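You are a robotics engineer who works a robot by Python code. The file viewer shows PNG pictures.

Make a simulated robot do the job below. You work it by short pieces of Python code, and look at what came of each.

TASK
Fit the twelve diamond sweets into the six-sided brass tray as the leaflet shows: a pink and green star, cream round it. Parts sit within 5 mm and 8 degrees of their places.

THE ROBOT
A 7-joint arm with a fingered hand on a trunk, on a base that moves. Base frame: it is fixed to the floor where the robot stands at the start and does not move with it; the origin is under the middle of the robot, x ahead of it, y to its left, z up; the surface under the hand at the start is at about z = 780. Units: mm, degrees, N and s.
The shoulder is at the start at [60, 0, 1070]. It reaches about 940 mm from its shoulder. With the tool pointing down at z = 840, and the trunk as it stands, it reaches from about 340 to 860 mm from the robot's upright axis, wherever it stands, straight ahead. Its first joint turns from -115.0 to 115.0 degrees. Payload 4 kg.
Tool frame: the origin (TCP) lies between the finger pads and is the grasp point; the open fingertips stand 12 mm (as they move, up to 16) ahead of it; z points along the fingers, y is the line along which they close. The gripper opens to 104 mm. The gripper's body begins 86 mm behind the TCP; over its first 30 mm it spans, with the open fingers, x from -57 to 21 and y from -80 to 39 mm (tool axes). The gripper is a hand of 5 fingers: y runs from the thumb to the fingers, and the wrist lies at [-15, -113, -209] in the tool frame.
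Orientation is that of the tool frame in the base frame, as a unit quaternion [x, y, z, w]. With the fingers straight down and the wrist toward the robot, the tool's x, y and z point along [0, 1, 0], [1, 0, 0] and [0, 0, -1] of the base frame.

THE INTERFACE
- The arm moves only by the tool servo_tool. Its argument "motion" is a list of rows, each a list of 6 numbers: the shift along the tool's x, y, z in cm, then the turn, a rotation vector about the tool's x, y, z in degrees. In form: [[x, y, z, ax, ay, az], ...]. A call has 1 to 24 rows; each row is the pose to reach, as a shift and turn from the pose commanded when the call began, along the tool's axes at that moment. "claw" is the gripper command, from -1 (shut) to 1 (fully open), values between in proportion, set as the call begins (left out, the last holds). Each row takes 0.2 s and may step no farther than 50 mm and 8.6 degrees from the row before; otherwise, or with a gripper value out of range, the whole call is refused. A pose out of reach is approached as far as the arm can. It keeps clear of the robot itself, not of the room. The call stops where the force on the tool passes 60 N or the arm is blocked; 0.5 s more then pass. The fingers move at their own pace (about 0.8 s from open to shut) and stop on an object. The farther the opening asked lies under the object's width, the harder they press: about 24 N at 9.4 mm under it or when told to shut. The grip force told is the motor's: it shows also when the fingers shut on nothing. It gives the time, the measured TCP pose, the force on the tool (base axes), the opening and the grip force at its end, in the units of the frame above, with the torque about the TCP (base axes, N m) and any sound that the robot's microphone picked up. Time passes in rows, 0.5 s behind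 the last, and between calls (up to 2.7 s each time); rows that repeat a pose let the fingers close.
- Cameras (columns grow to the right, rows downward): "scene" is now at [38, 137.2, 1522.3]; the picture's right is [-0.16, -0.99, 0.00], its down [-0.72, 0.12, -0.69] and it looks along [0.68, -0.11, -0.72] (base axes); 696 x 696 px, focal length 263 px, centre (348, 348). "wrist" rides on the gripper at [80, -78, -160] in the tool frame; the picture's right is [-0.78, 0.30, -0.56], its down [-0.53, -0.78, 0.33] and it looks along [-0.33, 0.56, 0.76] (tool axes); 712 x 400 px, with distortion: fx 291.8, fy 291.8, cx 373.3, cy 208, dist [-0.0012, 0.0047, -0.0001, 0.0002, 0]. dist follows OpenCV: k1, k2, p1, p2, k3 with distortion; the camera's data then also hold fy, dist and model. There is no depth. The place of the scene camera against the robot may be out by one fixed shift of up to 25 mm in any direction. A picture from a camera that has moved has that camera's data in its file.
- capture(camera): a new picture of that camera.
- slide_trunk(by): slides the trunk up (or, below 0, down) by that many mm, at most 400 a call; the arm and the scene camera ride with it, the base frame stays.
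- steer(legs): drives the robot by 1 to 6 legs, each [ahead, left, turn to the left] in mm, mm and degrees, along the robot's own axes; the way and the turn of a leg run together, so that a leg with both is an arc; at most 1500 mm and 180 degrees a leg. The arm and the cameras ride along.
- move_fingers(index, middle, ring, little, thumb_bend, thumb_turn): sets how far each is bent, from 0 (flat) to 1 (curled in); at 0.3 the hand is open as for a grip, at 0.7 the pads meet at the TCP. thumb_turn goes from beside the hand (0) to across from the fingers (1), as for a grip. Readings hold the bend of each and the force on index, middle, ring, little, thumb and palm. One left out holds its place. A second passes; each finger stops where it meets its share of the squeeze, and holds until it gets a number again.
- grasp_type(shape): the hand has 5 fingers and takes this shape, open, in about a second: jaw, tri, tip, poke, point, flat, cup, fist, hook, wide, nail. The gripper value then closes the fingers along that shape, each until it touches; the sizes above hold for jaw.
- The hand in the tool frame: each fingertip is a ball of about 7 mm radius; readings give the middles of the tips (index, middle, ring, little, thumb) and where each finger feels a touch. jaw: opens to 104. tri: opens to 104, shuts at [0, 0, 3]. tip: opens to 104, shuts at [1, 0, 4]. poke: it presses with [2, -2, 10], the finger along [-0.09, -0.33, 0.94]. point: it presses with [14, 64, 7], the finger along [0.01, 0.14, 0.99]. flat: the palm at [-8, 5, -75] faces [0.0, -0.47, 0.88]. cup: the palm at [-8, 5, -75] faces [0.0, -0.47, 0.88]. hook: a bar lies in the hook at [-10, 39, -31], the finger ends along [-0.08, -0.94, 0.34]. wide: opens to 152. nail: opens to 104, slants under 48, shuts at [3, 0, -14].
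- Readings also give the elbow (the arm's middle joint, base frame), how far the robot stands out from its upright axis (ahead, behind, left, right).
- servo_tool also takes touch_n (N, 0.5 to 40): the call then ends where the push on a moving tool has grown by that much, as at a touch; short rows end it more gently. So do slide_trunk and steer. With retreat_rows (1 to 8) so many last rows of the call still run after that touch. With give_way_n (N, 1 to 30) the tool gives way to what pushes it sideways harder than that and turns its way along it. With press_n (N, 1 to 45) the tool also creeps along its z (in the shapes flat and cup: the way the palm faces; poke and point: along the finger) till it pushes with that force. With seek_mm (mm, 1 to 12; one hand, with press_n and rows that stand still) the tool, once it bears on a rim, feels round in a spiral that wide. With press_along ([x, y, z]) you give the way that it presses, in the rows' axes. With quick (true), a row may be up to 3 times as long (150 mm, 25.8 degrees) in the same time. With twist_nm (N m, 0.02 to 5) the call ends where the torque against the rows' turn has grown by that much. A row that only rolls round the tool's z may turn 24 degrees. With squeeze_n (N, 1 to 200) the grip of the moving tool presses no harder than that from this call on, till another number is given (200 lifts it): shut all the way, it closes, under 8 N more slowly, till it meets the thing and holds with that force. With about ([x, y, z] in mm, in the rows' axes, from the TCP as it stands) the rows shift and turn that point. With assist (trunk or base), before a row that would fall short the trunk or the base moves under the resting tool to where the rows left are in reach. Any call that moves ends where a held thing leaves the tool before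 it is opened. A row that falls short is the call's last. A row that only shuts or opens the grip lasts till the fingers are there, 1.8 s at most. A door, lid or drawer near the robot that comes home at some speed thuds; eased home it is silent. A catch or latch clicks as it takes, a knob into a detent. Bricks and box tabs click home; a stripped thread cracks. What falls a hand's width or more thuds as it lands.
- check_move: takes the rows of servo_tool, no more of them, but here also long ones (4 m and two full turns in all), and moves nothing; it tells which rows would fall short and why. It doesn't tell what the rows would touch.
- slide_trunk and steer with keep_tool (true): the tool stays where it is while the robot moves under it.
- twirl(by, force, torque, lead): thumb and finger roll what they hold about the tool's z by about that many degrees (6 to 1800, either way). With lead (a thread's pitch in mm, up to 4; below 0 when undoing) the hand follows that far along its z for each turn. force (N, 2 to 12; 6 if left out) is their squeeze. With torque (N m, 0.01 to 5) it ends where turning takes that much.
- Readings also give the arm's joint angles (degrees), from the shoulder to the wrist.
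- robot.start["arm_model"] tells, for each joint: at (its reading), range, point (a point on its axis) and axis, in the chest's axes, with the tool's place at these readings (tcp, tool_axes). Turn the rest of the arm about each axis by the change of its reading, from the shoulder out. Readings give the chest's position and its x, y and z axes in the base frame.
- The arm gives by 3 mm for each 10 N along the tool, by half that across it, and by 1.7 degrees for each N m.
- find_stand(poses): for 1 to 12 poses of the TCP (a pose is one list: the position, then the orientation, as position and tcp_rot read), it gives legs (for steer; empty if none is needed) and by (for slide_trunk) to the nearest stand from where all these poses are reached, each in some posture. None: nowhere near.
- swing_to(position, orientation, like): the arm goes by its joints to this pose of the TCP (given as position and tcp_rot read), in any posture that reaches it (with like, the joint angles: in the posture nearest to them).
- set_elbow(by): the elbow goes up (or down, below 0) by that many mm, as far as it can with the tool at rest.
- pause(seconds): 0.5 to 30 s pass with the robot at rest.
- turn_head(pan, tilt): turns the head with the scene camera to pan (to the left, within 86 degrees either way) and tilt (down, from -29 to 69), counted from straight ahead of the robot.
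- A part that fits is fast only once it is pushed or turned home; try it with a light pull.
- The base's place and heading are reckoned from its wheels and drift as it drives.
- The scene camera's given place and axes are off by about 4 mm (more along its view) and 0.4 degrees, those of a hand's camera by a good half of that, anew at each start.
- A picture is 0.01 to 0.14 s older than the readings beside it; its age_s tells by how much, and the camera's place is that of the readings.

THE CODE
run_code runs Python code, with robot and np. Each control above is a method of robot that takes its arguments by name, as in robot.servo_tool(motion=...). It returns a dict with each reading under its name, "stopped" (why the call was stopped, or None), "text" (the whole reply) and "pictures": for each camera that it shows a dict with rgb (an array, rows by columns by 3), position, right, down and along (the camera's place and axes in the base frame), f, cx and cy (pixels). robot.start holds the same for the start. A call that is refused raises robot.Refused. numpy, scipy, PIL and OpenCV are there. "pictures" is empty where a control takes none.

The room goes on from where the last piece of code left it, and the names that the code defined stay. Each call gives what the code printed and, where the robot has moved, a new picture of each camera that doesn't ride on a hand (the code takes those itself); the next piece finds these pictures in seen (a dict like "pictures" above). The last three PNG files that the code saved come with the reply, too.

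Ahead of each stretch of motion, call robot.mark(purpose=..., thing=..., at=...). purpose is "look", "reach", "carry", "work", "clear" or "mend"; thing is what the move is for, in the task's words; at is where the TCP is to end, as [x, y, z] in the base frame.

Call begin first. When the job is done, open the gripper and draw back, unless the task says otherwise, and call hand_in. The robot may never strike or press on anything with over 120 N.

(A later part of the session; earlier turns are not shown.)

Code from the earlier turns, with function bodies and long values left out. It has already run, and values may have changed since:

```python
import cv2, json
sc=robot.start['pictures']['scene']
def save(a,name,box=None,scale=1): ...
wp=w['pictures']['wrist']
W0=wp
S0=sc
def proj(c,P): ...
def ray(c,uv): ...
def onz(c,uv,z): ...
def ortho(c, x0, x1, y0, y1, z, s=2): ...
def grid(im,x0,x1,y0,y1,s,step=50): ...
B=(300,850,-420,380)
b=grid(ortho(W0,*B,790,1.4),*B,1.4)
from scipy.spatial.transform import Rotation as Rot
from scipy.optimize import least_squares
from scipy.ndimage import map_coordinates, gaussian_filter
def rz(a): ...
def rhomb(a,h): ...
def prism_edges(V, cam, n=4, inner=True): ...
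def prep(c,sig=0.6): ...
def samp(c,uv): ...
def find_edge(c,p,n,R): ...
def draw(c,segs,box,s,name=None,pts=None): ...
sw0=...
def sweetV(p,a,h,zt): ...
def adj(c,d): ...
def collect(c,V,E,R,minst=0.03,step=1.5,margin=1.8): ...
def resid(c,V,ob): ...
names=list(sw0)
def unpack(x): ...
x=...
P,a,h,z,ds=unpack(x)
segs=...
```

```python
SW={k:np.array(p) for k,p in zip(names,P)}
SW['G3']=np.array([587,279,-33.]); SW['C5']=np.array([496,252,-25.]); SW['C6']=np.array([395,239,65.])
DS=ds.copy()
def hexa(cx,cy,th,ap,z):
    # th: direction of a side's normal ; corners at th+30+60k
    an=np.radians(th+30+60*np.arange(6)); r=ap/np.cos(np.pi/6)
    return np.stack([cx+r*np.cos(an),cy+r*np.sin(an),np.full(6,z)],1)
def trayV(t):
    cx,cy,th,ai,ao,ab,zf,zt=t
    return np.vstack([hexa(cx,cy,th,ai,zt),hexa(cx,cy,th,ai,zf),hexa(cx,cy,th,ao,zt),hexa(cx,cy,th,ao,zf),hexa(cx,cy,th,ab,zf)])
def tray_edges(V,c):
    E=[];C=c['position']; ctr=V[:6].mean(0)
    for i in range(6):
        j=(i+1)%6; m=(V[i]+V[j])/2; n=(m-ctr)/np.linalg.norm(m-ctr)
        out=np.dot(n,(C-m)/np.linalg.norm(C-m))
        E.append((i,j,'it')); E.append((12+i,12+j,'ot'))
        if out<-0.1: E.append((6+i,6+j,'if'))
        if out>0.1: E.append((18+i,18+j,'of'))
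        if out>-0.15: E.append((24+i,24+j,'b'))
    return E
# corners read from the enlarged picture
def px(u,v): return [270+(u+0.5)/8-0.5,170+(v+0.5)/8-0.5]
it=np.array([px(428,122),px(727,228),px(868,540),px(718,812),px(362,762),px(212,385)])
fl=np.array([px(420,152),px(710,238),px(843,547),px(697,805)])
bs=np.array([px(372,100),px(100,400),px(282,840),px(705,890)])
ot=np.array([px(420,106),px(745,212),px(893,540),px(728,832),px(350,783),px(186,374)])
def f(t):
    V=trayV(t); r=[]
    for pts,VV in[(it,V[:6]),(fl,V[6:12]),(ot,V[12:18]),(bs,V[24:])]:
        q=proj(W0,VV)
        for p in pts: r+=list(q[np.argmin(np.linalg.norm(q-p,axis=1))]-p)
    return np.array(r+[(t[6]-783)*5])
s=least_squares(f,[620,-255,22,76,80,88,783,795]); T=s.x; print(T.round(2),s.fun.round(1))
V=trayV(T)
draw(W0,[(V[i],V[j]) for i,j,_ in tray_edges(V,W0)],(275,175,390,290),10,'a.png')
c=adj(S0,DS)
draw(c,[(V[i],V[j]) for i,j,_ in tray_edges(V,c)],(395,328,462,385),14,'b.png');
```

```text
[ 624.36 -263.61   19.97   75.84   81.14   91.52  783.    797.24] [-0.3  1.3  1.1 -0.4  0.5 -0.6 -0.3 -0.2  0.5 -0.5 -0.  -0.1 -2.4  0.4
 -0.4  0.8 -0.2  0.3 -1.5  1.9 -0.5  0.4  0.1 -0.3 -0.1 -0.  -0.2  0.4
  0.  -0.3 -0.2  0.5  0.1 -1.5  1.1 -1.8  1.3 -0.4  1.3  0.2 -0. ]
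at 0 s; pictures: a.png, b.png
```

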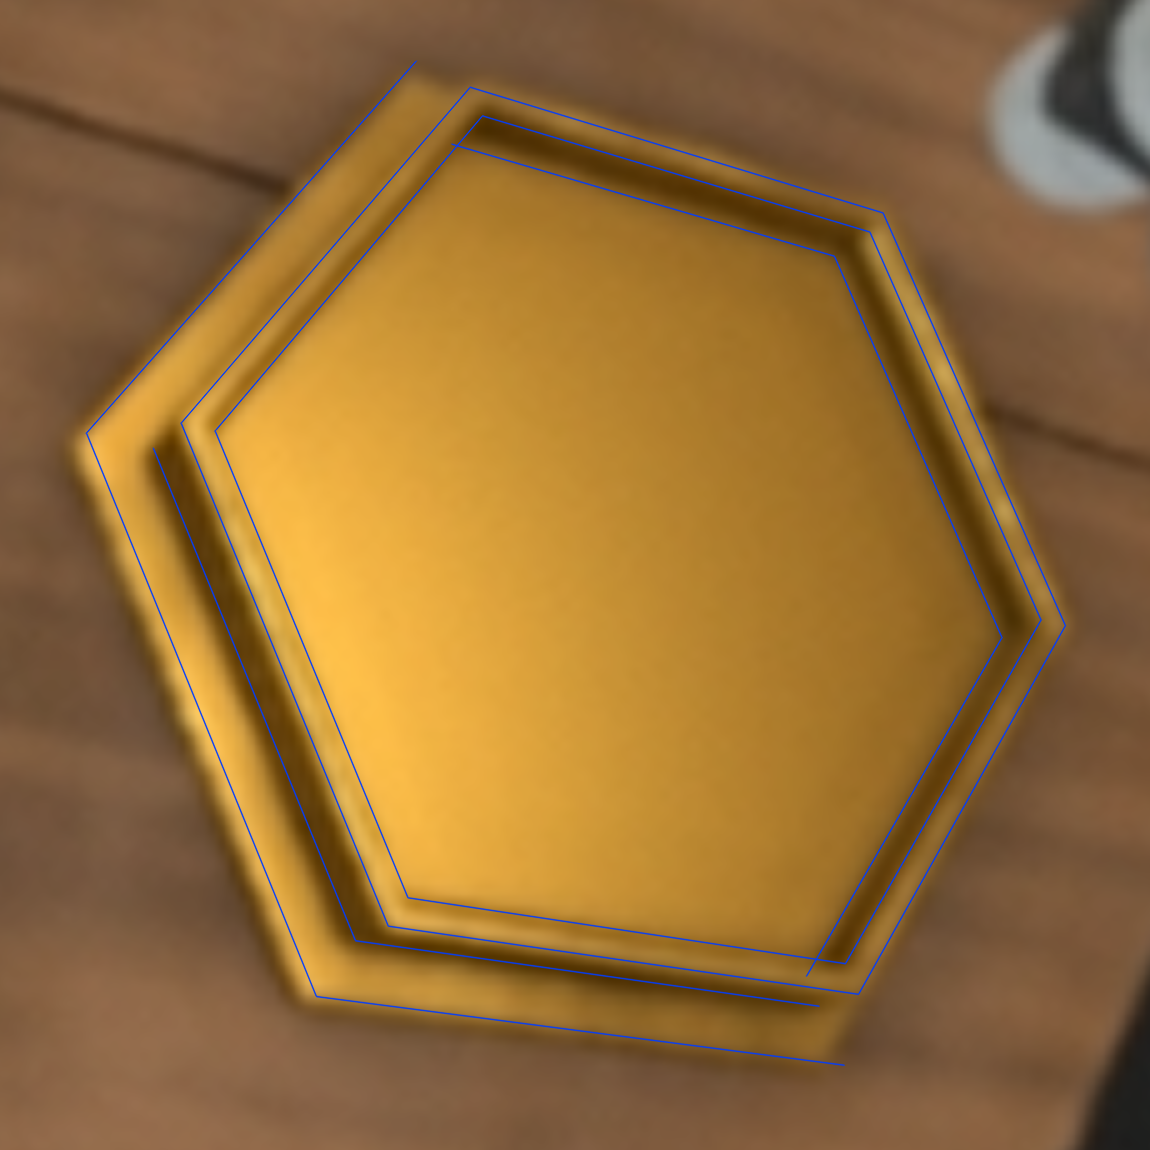

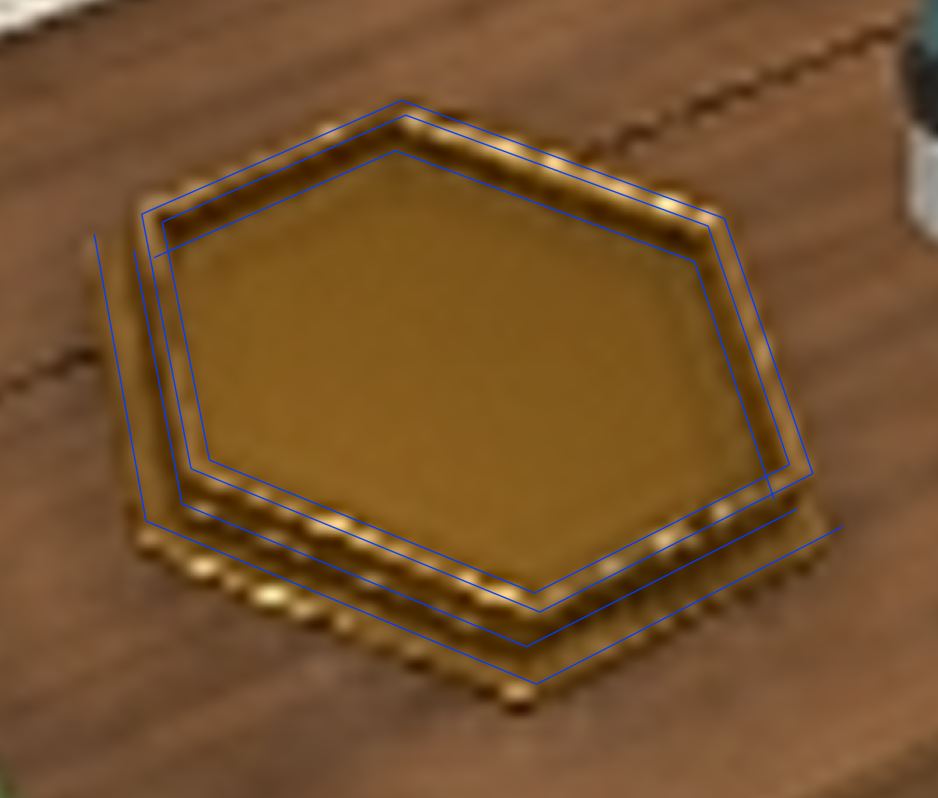

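```python
def Rt(psi):
    p=np.radians(psi)
    return np.array([[-np.sin(p),np.cos(p),0],[np.cos(p),np.sin(p),0],[0,0,-1]]).T
def yaw_of(R): return np.degrees(np.arctan2(R[1,1],R[0,1]))
class St: pass
st=St(); st.p=np.array(robot.start['position'],float); st.R=Rt(0); st.last=robot.start
LOG=[]
def meas(r): return np.array(r['position'],float),Rot.from_quat(r['tcp_rot']).as_matrix()
def torows(poses):
    return [list(np.round(st.R.T@(p-st.p)/10,4))+list(np.round(np.degrees(Rot.from_matrix(st.R.T@R).as_rotvec()),3)) for p,R in poses]
def brief(r):
    p,R=meas(r)
    print('t',r['time_s'],'pos',p,'yaw %.1f'%yaw_of(R),'z',R[:,2].round(3),'F',r['wrist_force'],'open',r['opening'],'grip',r['gripper_force'],'stopped',r['stopped'])
    print('  err',(p-st.p).round(1),'tips',r['fingertips'],'ff',r['finger forces'],'q',r['joint angles'])
    ex=[l for l in r['text'].split('\n') if any(w in l.lower() for w in('sound','touch','short','heard'))]
    if ex: print('  ',ex)
def run(poses,**kw):
    rows=[[float(v) for v in row] for row in torows(poses)]
    r=robot.servo_tool(motion=rows,**kw); st.last=r; LOG.append(r)
    if r['stopped']: st.p,st.R=meas(r)
    else: st.p,st.R=np.array(poses[-1][0],float),poses[-1][1]
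    brief(r); return r
def path(ctrl,R1,vmax=42,amax=7.5,rot=(0.0,1.0),nmin=3):
    # Bezier through st.p and control points; eased; the turn runs along with the way
    C=np.array([st.p]+[np.array(c,float) for c in ctrl]); u=np.linspace(0,1,400)
    Q=C[None].repeat(400,0)
    while Q.shape[1]>1: Q=Q[:,:-1]*(1-u)[:,None,None]+Q[:,1:]*u[:,None,None]
    Q=Q[:,0]; s=np.r_[0,np.cumsum(np.linalg.norm(np.diff(Q,axis=0),axis=1))]; L=max(s[-1],1e-6)
    rv=Rot.from_matrix(st.R.T@R1).as_rotvec()
    tt=np.linspace(0,1,500); v=np.clip(np.minimum(tt/0.22+0.12,(1-tt)/0.3+0.06),0,1); e=np.cumsum(v); e=(e-e[0])/(e[-1]-e[0])
    for n in range(nmin,25):
        f=np.interp(np.arange(1,n+1)/n,tt,e)
        g=np.clip((f-rot[0])/(rot[1]-rot[0]),0,1)
        if np.diff(np.r_[0,f]).max()*L<=vmax and np.diff(np.r_[0,g]).max()*np.degrees(np.linalg.norm(rv))<=amax: break
    return [(np.array([np.interp(a*L,s,Q[:,k]) for k in range(3)]),st.R@Rot.from_rotvec(rv*b).as_matrix()) for a,b in zip(f,g)]
def claw(mm): return float(np.clip(mm/52-1,-1,1))
# reach checks (nothing moves)
for nm,p,ps in[('P1',(464,-12,810),21.6),('slot-40',(588,-276,815),-40),('slot20',(655,-290,815),20),('P2',(746,29,810),20),('P3',(674,290,810),22),('G2',(733,125,810),-34),('C6',(395,239,810),5),('C4',(435,130,810),-30),('C3',(547,167,810),47)]:
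    rows=[[float(v) for v in row] for row in torows([(np.array(p,float),Rt(ps))])]
    print(nm,robot.check_move(motion=rows)['text'])
```

```text
P1 every row is in reach
fingertips at the last pose, as now bent (base frame): [[516.0, 15.0, 807.0], [523.0, -1.0, 806.0], [529.0, -16.0, 810.0], [533.0, -31.0, 829.0], [409.0, -34.0, 808.0]]
slot-40 every row is in reach
fingertips at the last pose, as now bent (base frame): [[636.0, -309.0, 812.0], [626.0, -322.0, 811.0], [615.0, -336.0, 815.0], [604.0, -346.0, 834.0], [543.0, -238.0, 813.0]]
slot20 every row is in reach
fingertips at the last pose, as now bent (base frame): [[707.0, -265.0, 812.0], [714.0, -280.0, 811.0], [720.0, -296.0, 815.0], [723.0, -311.0, 834.0], [600.0, -310.0, 813.0]]
P2 every row is in reach
fingertips at the last pose, as now bent (base frame): [[798.0, 54.0, 807.0], [805.0, 39.0, 806.0], [811.0, 23.0, 810.0], [814.0, 8.0, 829.0], [690.0, 9.0, 808.0]]
P3 every row is in reach
fingertips at the last pose, as now bent (base frame): [[725.0, 317.0, 807.0], [733.0, 302.0, 806.0], [739.0, 286.0, 810.0], [743.0, 271.0, 829.0], [619.0, 268.0, 808.0]]
G2 every row is in reach
fingertips at the last pose, as now bent (base frame): [[784.0, 97.0, 807.0], [776.0, 83.0, 806.0], [766.0, 69.0, 810.0], [756.0, 57.0, 829.0], [684.0, 158.0, 808.0]]
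C6 every row is in reach
fingertips at the last pose, as now bent (base frame): [[452.0, 250.0, 807.0], [455.0, 233.0, 806.0], [456.0, 216.0, 810.0], [455.0, 201.0, 829.0], [336.0, 234.0, 808.0]]
C4 every row is in reach
fingertips at the last pose, as now bent (base frame): [[488.0, 106.0, 807.0], [481.0, 91.0, 806.0], [472.0, 76.0, 810.0], [463.0, 64.0, 829.0], [384.0, 159.0, 808.0]]
C3 every row is in reach
fingertips at the last pose, as now bent (base frame): [[582.0, 213.0, 807.0], [595.0, 203.0, 806.0], [608.0, 191.0, 810.0], [617.0, 179.0, 829.0], [507.0, 124.0, 808.0]]
at 0 s; pictures: scene
```

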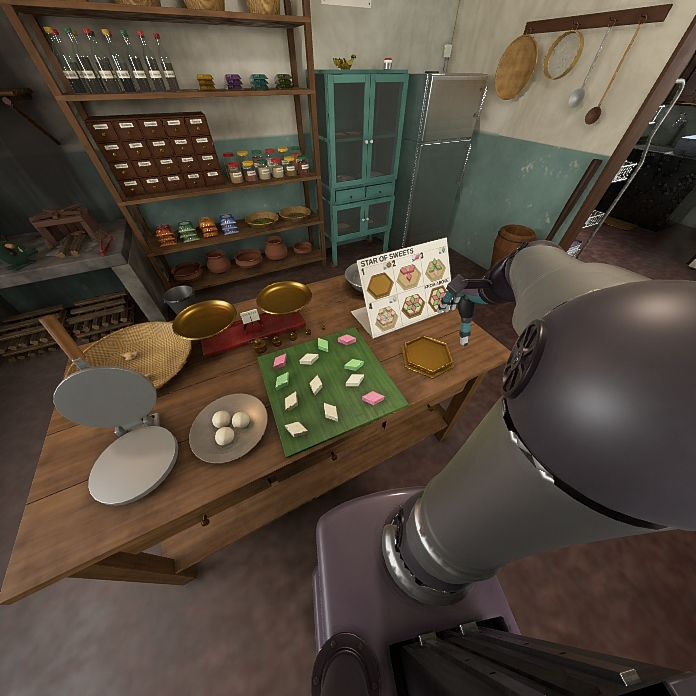

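```python
tgt=np.array([463.6,-12.5,865])
robot.mark(purpose='reach',thing='pink diamond sweet',at=[463.6,-12.5,808])
r=robot.grasp_type(shape='tri'); brief(r)
r=run(path([[455,-60,1040],tgt+[0,0,80],tgt],Rt(21.6)),claw=claw(58))
print(r['text'])
VIEWS=[dict(c=W0,r=robot.start)]
def snap():
    c=robot.capture(camera='wrist')['pictures']['wrist']; VIEWS.append(dict(c=c,r=st.last)); return c
W1=snap(); save(W1['rgb'],'a.png',None,2)
```

```text
t 0.9 pos [ 441.3 -186.2 1104.6] yaw 0.0 z [-0.003  0.    -1.   ] F [-0.7, -1.1, 0.3] open 102.2 grip 0.1 stopped None
  err [-0.3  0.4 -0.3] tips [[8.0, 57.6, 3.1], [-9.9, 58.6, 4.2], [-25.3, -8.6, -49.9], [-37.2, -8.4, -56.2], [0.4, -59.3, 1.8]] ff [0.0, 0.0, 0.0, 0.0, 0.0, 0.0] q [20.7, 0.3, -16.2, 107.4, 30.5, 45.6, -53.4]
t 4.2 pos [463.8 -13.6 866.5] yaw 21.5 z [-0.003 -0.001 -1.   ] F [-0.6, 0.6, 0.1] open 57.2 grip 0.0 stopped None
  err [ 0.2 -1.1  1.5] tips [[8.9, 36.0, 3.7], [-7.9, 35.5, 4.4], [-24.8, -7.8, -55.4], [-35.4, -8.3, -62.7], [-0.4, -37.1, 3.5]] ff [0.0, 0.0, 0.0, 0.1, 0.0, 0.0] q [20.0, 25.6, 8.1, 127.2, 102.3, 17.1, -133.2]
time_s: 4.2
position: [463.8, -13.6, 866.5]
tcp_rot: [0.563, 0.827, -0.001, -0.001]
wrist_force: [-0.6, 0.6, 0.1]
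ft_torque: [0.0, 0.02, 0.01]
opening: 57.2
gripper_force: 0.0
shape: tri
bend: [0.48, 0.48, 0.95, 0.96, 0.48, 1.0]
finger forces: [0.0, 0.0, 0.0, 0.1, 0.0, 0.0]
fingertips: [[8.9, 36.0, 3.7], [-7.9, 35.5, 4.4], [-24.8, -7.8, -55.4], [-35.4, -8.3, -62.7], [-0.4, -37.1, 3.5]]
joint angles: [20.0, 25.6, 8.1, 127.2, 102.3, 17.1, -133.2]
elbow: [203.1, -50.9, 1387.0]
joints allow a turn about the tool's z of: [0.0, -200.0]
trunk travel left (down, up): [-650.0, 340.0]
robot x, y, heading: [0.6, -1.6, 0.0]
stands out: [534.0, 276.0, 276.0, 276.0]
chest position: [0.9, -0.6, 1070.6]
chest axes: [[1.0, 0.0, -0.0011], [0.0, 1.0, -0.0004], [0.0011, 0.0004, 1.0]]
head pan, tilt: [-9.3, 46.4]
at 4 s; pictures: scene, a.png
```

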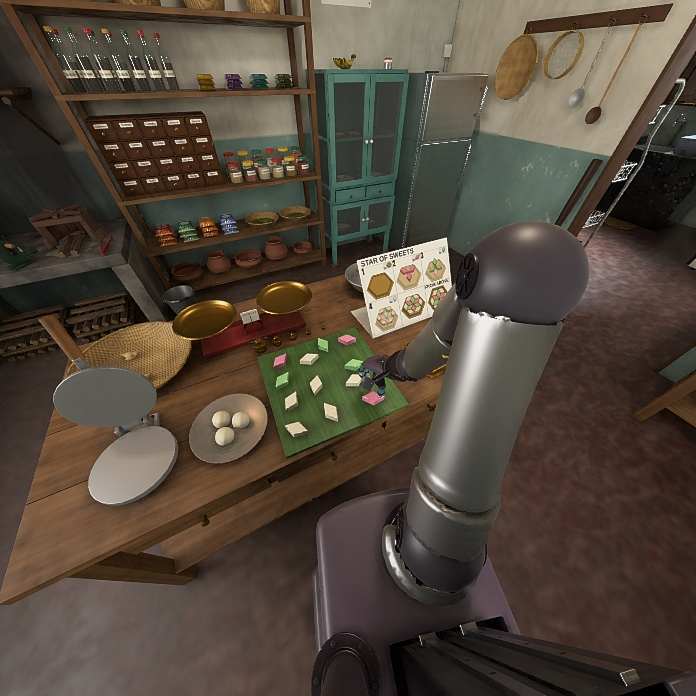

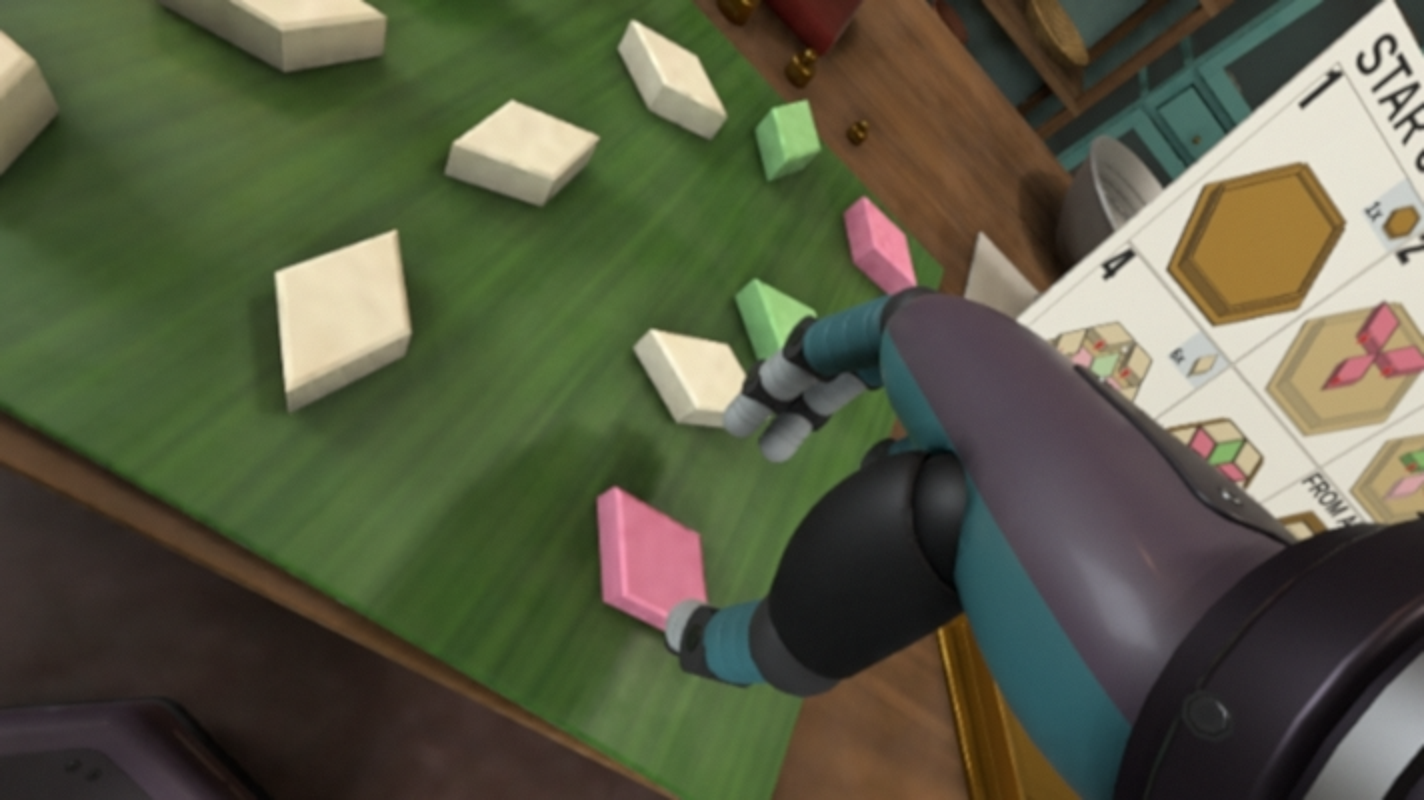

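```python
from scipy.ndimage import binary_dilation, binary_opening
def handmask(c):
    if '_m' not in c:
        f=cv2.GaussianBlur(c['rgb'].astype(np.float32),(0,0),0.8)
        m=f[...,2]>0.885*np.maximum(f[...,0],f[...,1])
        m=binary_opening(m,iterations=1); c['_m']=binary_dilation(m,iterations=4)
    return c['_m']
def camadj(c,m,d=None):
    # m: mount error in camera axes (mm, deg); d: per-view error in base axes
    prep(c); handmask(c); o=dict(c)
    R=np.array([c['right'],c['down'],c['along']]).T
    U,_,Vt=np.linalg.svd(R); R=U@Vt
    p=c['position']+R@m[:3]; R=R@Rot.from_rotvec(np.radians(m[3:6])).as_matrix()
    if d is not None: p=p+d[:3]; R=Rot.from_rotvec(np.radians(d[3:6])).as_matrix()@R
    o['position']=p; o['right'],o['down'],o['along']=R.T
    return o
def gate(c,ob):
    if len(ob)==0: return ob
    m=handmask(c); H,Wd=m.shape
    return ob[~m[np.clip(np.round(ob[:,4]).astype(int),0,H-1),np.clip(np.round(ob[:,3]).astype(int),0,Wd-1)]]
def infront(c,V): return ((V-c['position'])@c['along']).min()>40
def fit1(c,p,a,h,zt,Rs=(6,4,3,2,1.5),inner=False):
    p=np.array(p,float)
    for R in Rs:
        V=sweetV(p,a,h,zt); ob=gate(c,collect(c,V,prism_edges(V,c,inner=inner),R,minst=0.035))
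        if len(ob)<10: return p,0,9
        p0=p.copy()
        s=least_squares(lambda q:np.r_[resid(c,sweetV(q,a,h,zt),ob),(q-p0)*0.05],p,loss='soft_l1',f_scale=0.3); p=s.x
    return p,len(ob),np.median(abs(s.fun))
segs=[]
for k,p in SW.items():
    V=sweetV(p,41.9,20.5,802.5); segs+=[(V[i],V[j]) for i,j,_ in prism_edges(V,W1)]
im=draw(W1,segs,(0,0,480,340),3,'a.png')
t=W1['rgb'].copy(); t[handmask(W1)]//=3; save(t,'b.png',None,1.5)
```

```text
at 4 s; pictures: a.png, b.png
```

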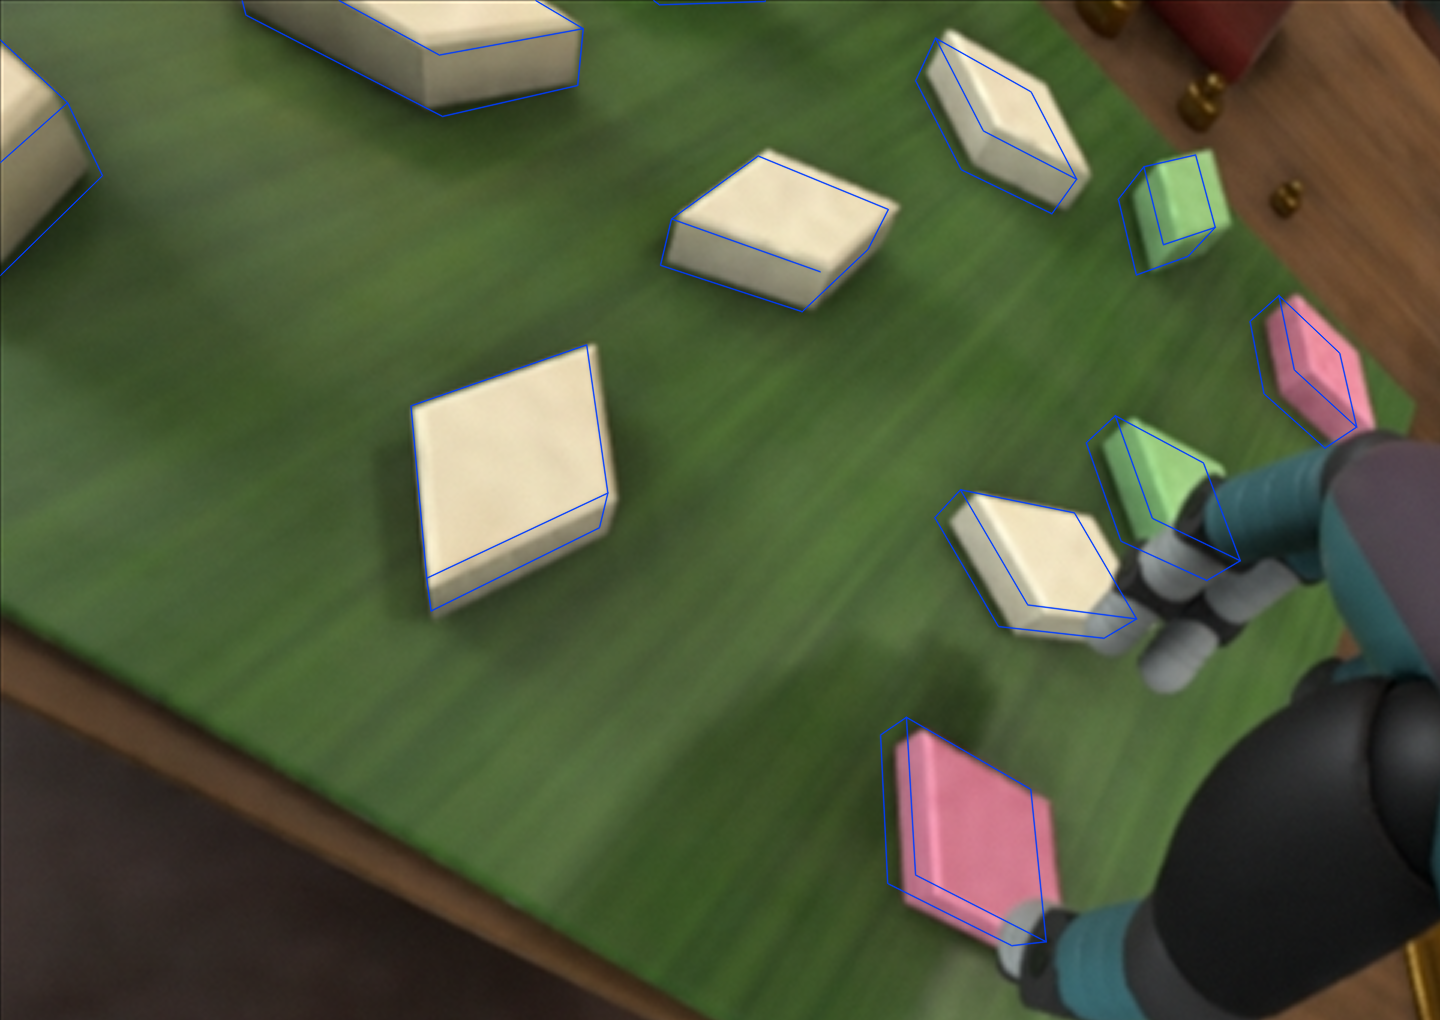

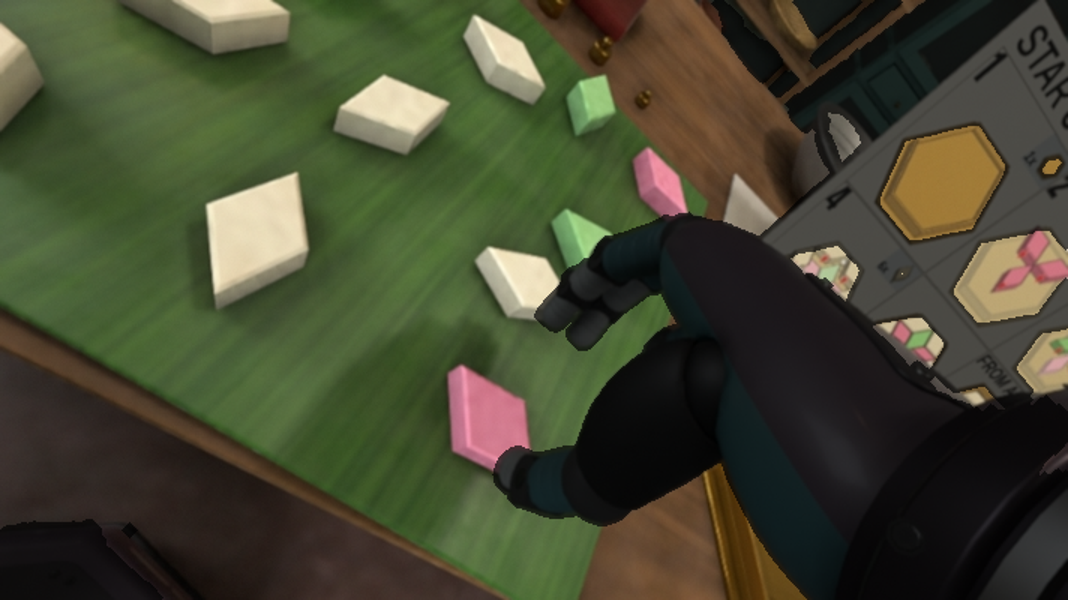

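```python
MOUNT=np.zeros(6); A_,H_,ZL=41.9,20.5,786.
def observe(c,keys,poses,zt,show=None):
    out={}
    for k in keys:
        V=sweetV(poses[k],A_,H_,zt)
        if not infront(c,V): continue
        p,n,e=fit1(c,poses[k],A_,H_,zt)
        if n<25 or e>0.35: 
            continue
        V=sweetV(p,A_,H_,zt); out[k]=(p,gate(c,collect(c,V,prism_edges(V,c,inner=False),1.5,minst=0.035)),e)
    return out
o0=observe(W0,['P1','P2','G1','G2','C1','C2','C3'],SW,802.5)
g={k:W0['position'][:2]+(SW[k][:2]-W0['position'][:2])*(1264.8-807.5)/(1264.8-802.5) for k in SW}
g={k:np.r_[g[k],SW[k][2]] for k in SW}
o1=observe(W1,['P1','P2','G1','G2','C1','C2','C3','C4','C5','C6'],g,807.5)
for o in(o0,o1): print({k:(v[0].round(1).tolist(),len(v[1]),round(v[2],2)) for k,v in o.items()})
VIEWS[0]['o']=o0; VIEWS[1]['o']=o1
def bundle(views,show=True):
    ks=sorted({k for v in views for k in v.get('o',{})}); nv=len(views)
    x0=np.concatenate([[A_,H_,ZL,0],MOUNT,np.zeros(6*nv)]+[SW[k] for k in ks])
    def f(x):
        a,h,z,bias=x[:4]; m=x[4:10]; D=x[10:10+6*nv].reshape(nv,6); P=x[10+6*nv:].reshape(-1,3); r=[]
        for v,d in zip(views,D):
            c=camadj(v['c'],m,d)
            for k,o in v.get('o',{}).items():
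                ob=o[1]; r.append(resid(c,sweetV(P[ks.index(k)],a,h,z+h),ob)/0.6)
        pri=np.r_[m[:3]/2.5,m[3:]/0.25,(D[:,:3]/0.4).ravel(),(D[:,3:]/0.06).ravel(),bias]
        r=np.concatenate(r); r=np.sign(r)*np.sqrt(2*0.25*(np.sqrt(1+(r/0.5)**2)-1))
        return np.r_[r,pri]
    s=least_squares(f,x0); x=s.x; cov=np.linalg.inv(s.jac.T@s.jac); sd=np.sqrt(np.diag(cov))
    print('a,h,z',x[:3].round(2),sd[:3].round(2),'mount',x[4:10].round(2),sd[4:10].round(2),'med',np.median(abs(s.fun))*0.6)
    print(x[10:10+6*nv].reshape(nv,6).round(2))
    return x[:3],x[4:10],dict(zip(ks,x[10+6*nv:].reshape(-1,3)))
ahz,m,Pn=bundle(VIEWS)
print({k:v.round(1).tolist() for k,v in Pn.items()})
c=camadj(W1,m); segs=[]
for k,p in Pn.items():
    V=sweetV(p,ahz[0],ahz[1],ahz[1]+ahz[2]); segs+=[(V[i],V[j]) for i,j,_ in prism_edges(V,c)]
p,R=meas(st.last); tips=np.array(st.last['fingertips'])@R.T+p
draw(c,segs,(0,0,480,340),3,'a.png',pts=proj(c,tips[[0,1,4]]));
draw(c,segs,(280,170,420,340),8,'b.png',pts=proj(c,tips[[0,1,4]]));
```

```text
{'P1': ([463.7, -12.5, 81.6], 86, np.float64(0.06)), 'P2': ([746.0, 28.7, 80.0], 59, np.float64(0.04)), 'G1': ([613.3, 23.9, 95.2], 73, np.float64(0.05)), 'G2': ([733.0, 125.1, 25.9], 57, np.float64(0.07)), 'C1': ([544.3, 33.3, -70.2], 84, np.float64(0.06)), 'C2': ([668.6, 183.4, -74.7], 95, np.float64(0.06)), 'C3': ([546.7, 167.5, -12.6], 95, np.float64(0.06))}
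{'P1': ([462.4, -18.0, 81.3], 103, np.float64(0.15)), 'P2': ([750.5, 24.4, 80.6], 61, np.float64(0.23)), 'G1': ([614.7, 19.3, 95.5], 46, np.float64(0.05)), 'G2': ([737.2, 122.2, 25.7], 58, np.float64(0.26)), 'C1': ([544.3, 28.8, -70.4], 78, np.float64(0.14)), 'C3': ([546.6, 165.0, -12.9], 113, np.float64(0.3)), 'C5': ([492.8, 250.4, -27.6], 89, np.float64(0.12)), 'C6': ([393.0, 236.8, 67.1], 54, np.float64(0.06))}
a,h,z [ 40.45  19.57 797.91] [0.15 0.15 2.72] mount [ 1.61  0.61  0.9  -0.19 -0.2  -0.2 ] [2.14 2.07 2.32 0.16 0.11 0.18] med 0.07271429073391168
[[-0.12 -0.06 -0.03 -0.   -0.    0.05]
 [ 0.12  0.06  0.03 -0.01  0.02 -0.04]]
{'C1': [535.6, 26.9, -70.2], 'C2': [654.7, 171.7, -74.6], 'C3': [537.5, 156.4, -12.7], 'C5': [485.9, 238.0, -28.2], 'C6': [391.1, 225.1, 67.0], 'G1': [601.9, 17.7, 95.4], 'G2': [716.7, 115.6, 26.0], 'P1': [457.9, -17.6, 81.6], 'P2': [729.4, 22.7, 80.1]}
at 4 s; pictures: a.png, b.png
```

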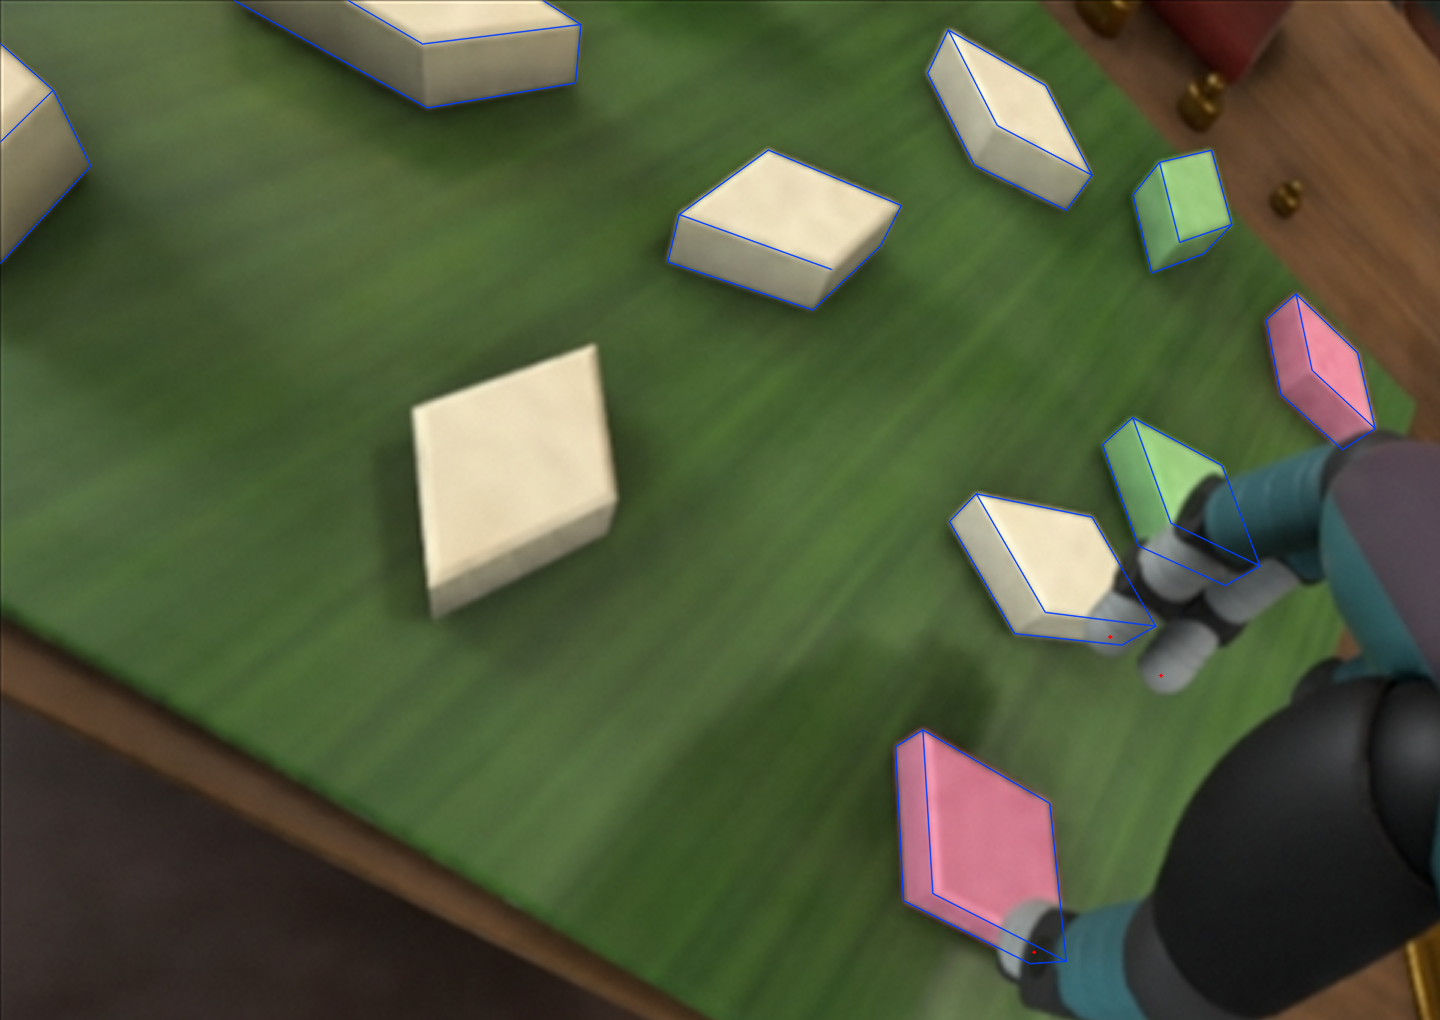

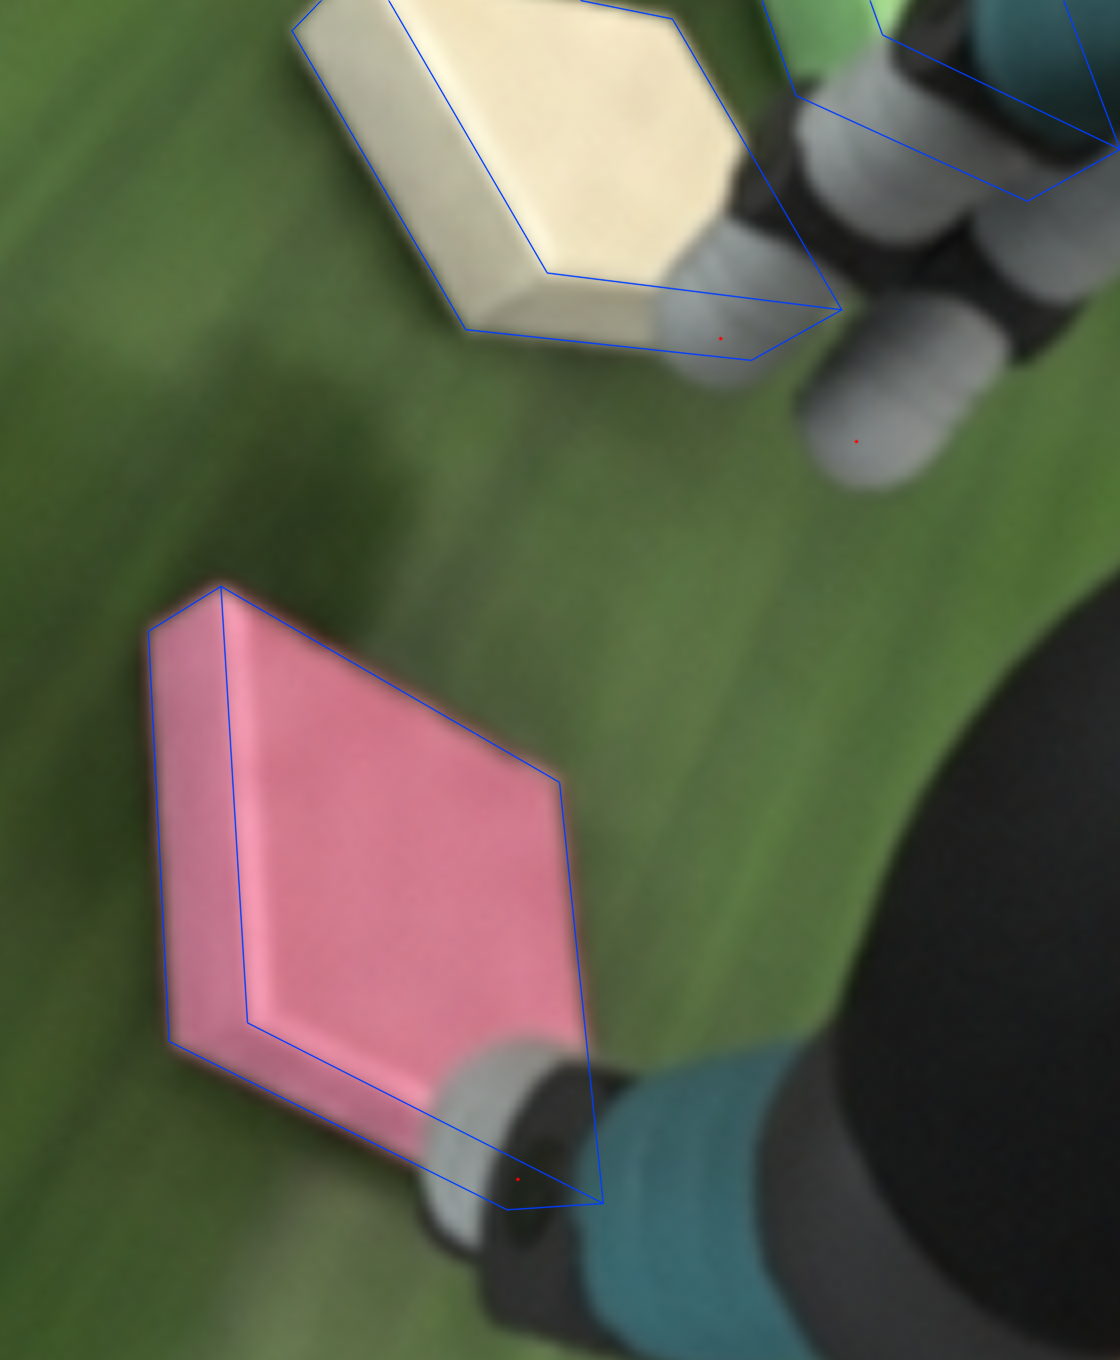

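```python
A_,H_,ZL=ahz; MOUNT=m.copy(); SW.update(Pn)
C0=W0['position'][:2]
for k in('P3','G3','C4'): SW[k][:2]=C0+(SW[k][:2]-C0)*(1264.8-817.5)/(1264.8-802.5)+[0.5,-2]
# tool pose from the camera's data (more digits than the readings)
def camR(c):
    R=np.array([c['right'],c['down'],c['along']]).T; U,_,Vt=np.linalg.svd(R); return U@Vt
for v in VIEWS:
    p,R=meas(v['r']); print(R.T@(v['c']['position']-p),(R.T@camR(v['c'])).round(4).tolist())
def fit_ball(c,uv,r0,angs):
    uv=np.array(uv,float)
    for R in(2.5,2,1.5):
        n=np.stack([np.cos(np.radians(angs)),np.sin(np.radians(angs))],1)
        o,s_=find_edge(c,uv+r0*n,n,R); q=(uv+(r0+o)[:,None]*n)[s_>0.01]
        s=least_squares(lambda x:np.linalg.norm(q-x[:2],axis=1)-x[2],np.r_[uv,r0],loss='soft_l1',f_scale=0.2); uv=s.x[:2]; r0=s.x[2]
    return uv,r0
bm=fit_ball(W1,(280+868/8-0.44,170+418/8-0.44),8.8,np.arange(30,215,8)); bi=fit_ball(W1,(280+720/8-0.44,170+318/8-0.44),8.8,np.arange(50,215,8))
c=camadj(W1,MOUNT); p,R=meas(st.last); tips=np.array(st.last['fingertips'])@R.T+p
print(bi,bm,proj(c,tips[:2]),(tips[:2]-c['position'])@c['along'])
for v,keys in zip(VIEWS,[['P1','P2','G1','G2','C1','C2','C3'],['P1','P2','G1','G2','C1','C2','C3','C4','C5','C6']]):
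    v['o']=observe(camadj(v['c'],MOUNT),keys,SW,ZL+H_)
    print({k:(o[0].round(1).tolist(),len(o[1]),round(float(o[2]),2)) for k,o in v['o'].items()})
VIEWS[1]['balls']=[(tips[0],bi[0]),(tips[1],bm[0])]
def outsign(c,V,ob):
    ctr=proj(c,V.mean(0)); return np.sign(((ob[:,3:5]-ctr)*ob[:,5:7]).sum(1))
BIAS=0.
def bundle(views,ballsd=1.0):
    ks=sorted({k for v in views for k in v.get('o',{})}); nv=len(views)
    x0=np.concatenate([[A_,H_,ZL,0],MOUNT,np.zeros(6*nv)]+[SW[k] for k in ks])
    def f(x):
        a,h,z,bias=x[:4]; m=x[4:10]; D=x[10:10+6*nv].reshape(nv,6); P=x[10+6*nv:].reshape(-1,3); r=[];b=[]
        for v,d in zip(views,D):
            c=camadj(v['c'],m,d)
            for k,o in v.get('o',{}).items():
                ob=o[1]; V=sweetV(P[ks.index(k)],a,h,z+h); r.append((resid(c,V,ob)+bias*outsign(c,V,ob))/0.4)
            for T_,uv in v.get('balls',[]): b+=list((proj(camadj(v['c'],m),T_)-uv)/ballsd)
        pri=np.r_[m[:3]/2.5,m[3:]/0.25,(D[:,:3]/0.4).ravel(),(D[:,3:]/0.06).ravel(),bias/0.5,b]
        r=np.concatenate(r); r=np.sign(r)*np.sqrt(2*0.25*(np.sqrt(1+(r/0.5)**2)-1))
        return np.r_[r,pri]
    s=least_squares(f,x0); x=s.x; cov=np.linalg.inv(s.jac.T@s.jac); sd=np.sqrt(np.diag(cov))
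    print('a,h,z,bias',x[:4].round(2),sd[:4].round(2),'mount',x[4:10].round(2),sd[4:10].round(2),'med',np.median(abs(s.fun))*0.4)
    print(x[10:10+6*nv].reshape(nv,6).round(2))
    return x[:4],x[4:10],dict(zip(ks,x[10+6*nv:].reshape(-1,3)))
ahz,m,Pn=bundle(VIEWS); print({k:v.round(1).tolist() for k,v in Pn.items()})
```

```text
[  79.7  -76.4 -159.9] [[-0.776, -0.5347, -0.3344], [0.2963, -0.7772, 0.5551], [-0.5567, 0.3317, 0.7616]]
[  80.29979219  -77.71405735 -159.34242582] [[-0.7768, -0.5336, -0.3344], [0.2946, -0.7773, 0.5559], [-0.5566, 0.3333, 0.761]]
(array([369.58990357, 208.74849593]), np.float64(8.926668061900553)) (array([388.70517529, 220.93734927]), np.float64(9.392670701427795)) [[369.57617412 211.82020463]
 [386.55178227 224.69133933]] [210.2920831 216.1536585]
{'P1': ([458.1, -17.5, 81.6], 85, 0.06), 'P2': ([729.6, 22.4, 80.1], 59, 0.04), 'G1': ([602.2, 17.7, 95.3], 73, 0.06), 'G2': ([717.0, 115.3, 25.9], 57, 0.08), 'C1': ([535.8, 26.8, -70.1], 84, 0.11), 'C2': ([655.0, 171.5, -74.7], 94, 0.08), 'C3': ([537.8, 156.3, -12.6], 95, 0.04)}
{'P1': ([457.9, -17.6, 81.6], 104, 0.14), 'P2': ([729.5, 23.0, 80.3], 61, 0.1), 'G1': ([602.0, 17.8, 95.6], 47, 0.07), 'G2': ([716.8, 115.9, 26.1], 59, 0.04), 'C1': ([535.6, 27.0, -70.1], 78, 0.03), 'C2': ([654.7, 172.0, -74.8], 97, 0.15), 'C3': ([537.4, 156.5, -12.7], 115, 0.05), 'C4': ([430.8, 120.8, 30.4], 158, 0.1), 'C5': ([485.7, 238.1, -28.1], 89, 0.06), 'C6': ([390.9, 225.1, 67.1], 53, 0.05)}
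a,h,z,bias [4.0220e+01 1.9320e+01 7.9789e+02 1.0000e-01] [0.15 0.14 2.17 0.05] mount [ 0.34  2.74  0.52 -0.27 -0.06 -0.24] [0.56 0.67 2.17 0.13 0.08 0.15] med 0.06910411505358759
[[-0.1   0.02  0.01 -0.01 -0.01  0.07]
 [ 0.1  -0.02 -0.01 -0.01  0.02 -0.06]]
{'C1': [533.0, 25.2, -70.2], 'C2': [651.6, 169.2, -74.7], 'C3': [534.9, 154.0, -12.7], 'C4': [428.7, 118.7, 30.3], 'C5': [483.5, 235.1, -28.2], 'C6': [389.2, 222.3, 66.9], 'G1': [599.2, 15.9, 95.5], 'G2': [713.5, 113.3, 26.0], 'P1': [455.6, -19.1, 81.6], 'P2': [726.3, 20.8, 80.2]}
at 4 s; pictures: none, as the robot has not moved
```

```python
A_,H_,ZL,BIAS=ahz; MOUNT=m.copy(); SW.update(Pn)
TN=np.array([80.1,-77.6,-159.7]); RN=Rot.from_matrix([meas(v['r'])[1].T@camR(v['c']) for v in VIEWS]).mean().as_matrix()
def toolpose(c):
    R=camR(c)@RN.T; return c['position']-R@TN,R
def wrap(a,per=180): return (a+per/2)%per-per/2
def grasp_pose(p,typ,psi_near,ztop,depth):
    psi=p[2]-60 if typ=='A' else p[2]+60
    psi=psi_near+wrap(psi-psi_near); R=Rt(psi)
    sx=3.6 if typ=='A' else -4.2
    return np.array([p[0],p[1],ztop-depth+3.9])+R@[sx,0.7,0],psi
print(st.last['pictures'].keys())
tp,tR=toolpose(W1); print(tp,yaw_of(tR),st.p)
gp,psi=grasp_pose(SW['P1'],'A',20,ZL+H_,6.0); print(gp,psi)
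robot.mark(purpose='reach',thing='pink diamond sweet',at=[float(v) for v in gp])
r=run(path([gp+[0,0,28],gp],Rt(psi),vmax=16))
r=run([(st.p,st.R)],claw=-1,squeeze_n=6)
print(r['text'])
W2=snap(); print(toolpose(W2)[0])
draw(W2,[],(280,170,460,340),6,'a.png');
```

```text
dict_keys([])
[463.68723938 -13.4107563  866.17251412] 21.47521522561718 [463.6 -12.5 865. ]
[454.91177406 -15.45984061 815.10657231] 21.575596940625402
t 5.5 pos [456.4 -12.9 823.3] yaw 21.4 z [ 0.023  0.016 -1.   ] F [-1.2, -0.3, 22.1] open 56.6 grip 0.2 stopped None
  err [1.5 2.6 8.2] tips [[9.1, 35.2, 2.8], [-7.9, 35.5, 4.4], [-24.8, -7.8, -55.4], [-35.4, -8.3, -62.7], [-0.4, -37.1, 3.5]] ff [21.2, 0.0, 0.1, 0.1, 0.1, 0.1] q [14.0, 33.3, 0.1, 128.6, 123.1, 25.7, -154.9]
   ['touch: [[12.0, 36.5, 10.8], -, -, -, -]']
t 10.7 pos [457.4 -13.2 823.6] yaw 21.5 z [ 0.023  0.016 -1.   ] F [1.3, 1.5, 18.6] open 10.4 grip 6.2 stopped None
  err [2.5 2.3 8.5] tips [[9.5, 32.7, 3.4], [-9.7, 2.4, 3.3], [-25.1, -3.8, -66.7], [-37.6, -5.8, -70.7], [1.3, -1.9, 2.7]] ff [18.6, 0.0, 0.0, 0.1, 0.0, 0.0] q [13.9, 33.4, 0.0, 128.6, 123.3, 26.0, -155.0]
   ['touch: [[12.0, 34.7, 11.3], -, -, -, -]']
time_s: 10.7
position: [457.4, -13.2, 823.6]
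tcp_rot: [0.563, 0.827, 0.013, 0.005]
wrist_force: [1.3, 1.5, 18.6]
mean force: [0.88, 0.53, 19.76]
ft_torque: [0.51, -0.57, -0.02]
opening: 10.4
gripper_force: 6.2
shape: tri
bend: [0.51, 0.71, 1.0, 1.0, 0.72, 1.0]
finger forces: [18.6, 0.0, 0.0, 0.1, 0.0, 0.0]
fingertips: [[9.5, 32.7, 3.4], [-9.7, 2.4, 3.3], [-25.1, -3.8, -66.7], [-37.6, -5.8, -70.7], [1.3, -1.9, 2.7]]
touch: [[12.0, 34.7, 11.3], -, -, -, -]
joint angles: [13.9, 33.4, 0.0, 128.6, 123.3, 26.0, -155.0]
elbow: [244.4, -45.6, 1362.8]
joints allow a turn about the tool's z of: [360.0, -210.0]
trunk travel left (down, up): [-650.0, 340.0]
robot x, y, heading: [0.6, -1.6, 0.0]
stands out: [509.0, 276.0, 276.0, 276.0]
chest position: [0.2, 0.4, 1070.8]
chest axes: [[1.0, 0.0, -0.0003], [0.0, 1.0, -0.0005], [0.0003, 0.0005, 1.0]]
head pan, tilt: [-9.3, 46.4]
[455.56137161 -13.49054989 823.17975765]
at 11 s; pictures: scene, a.png
```

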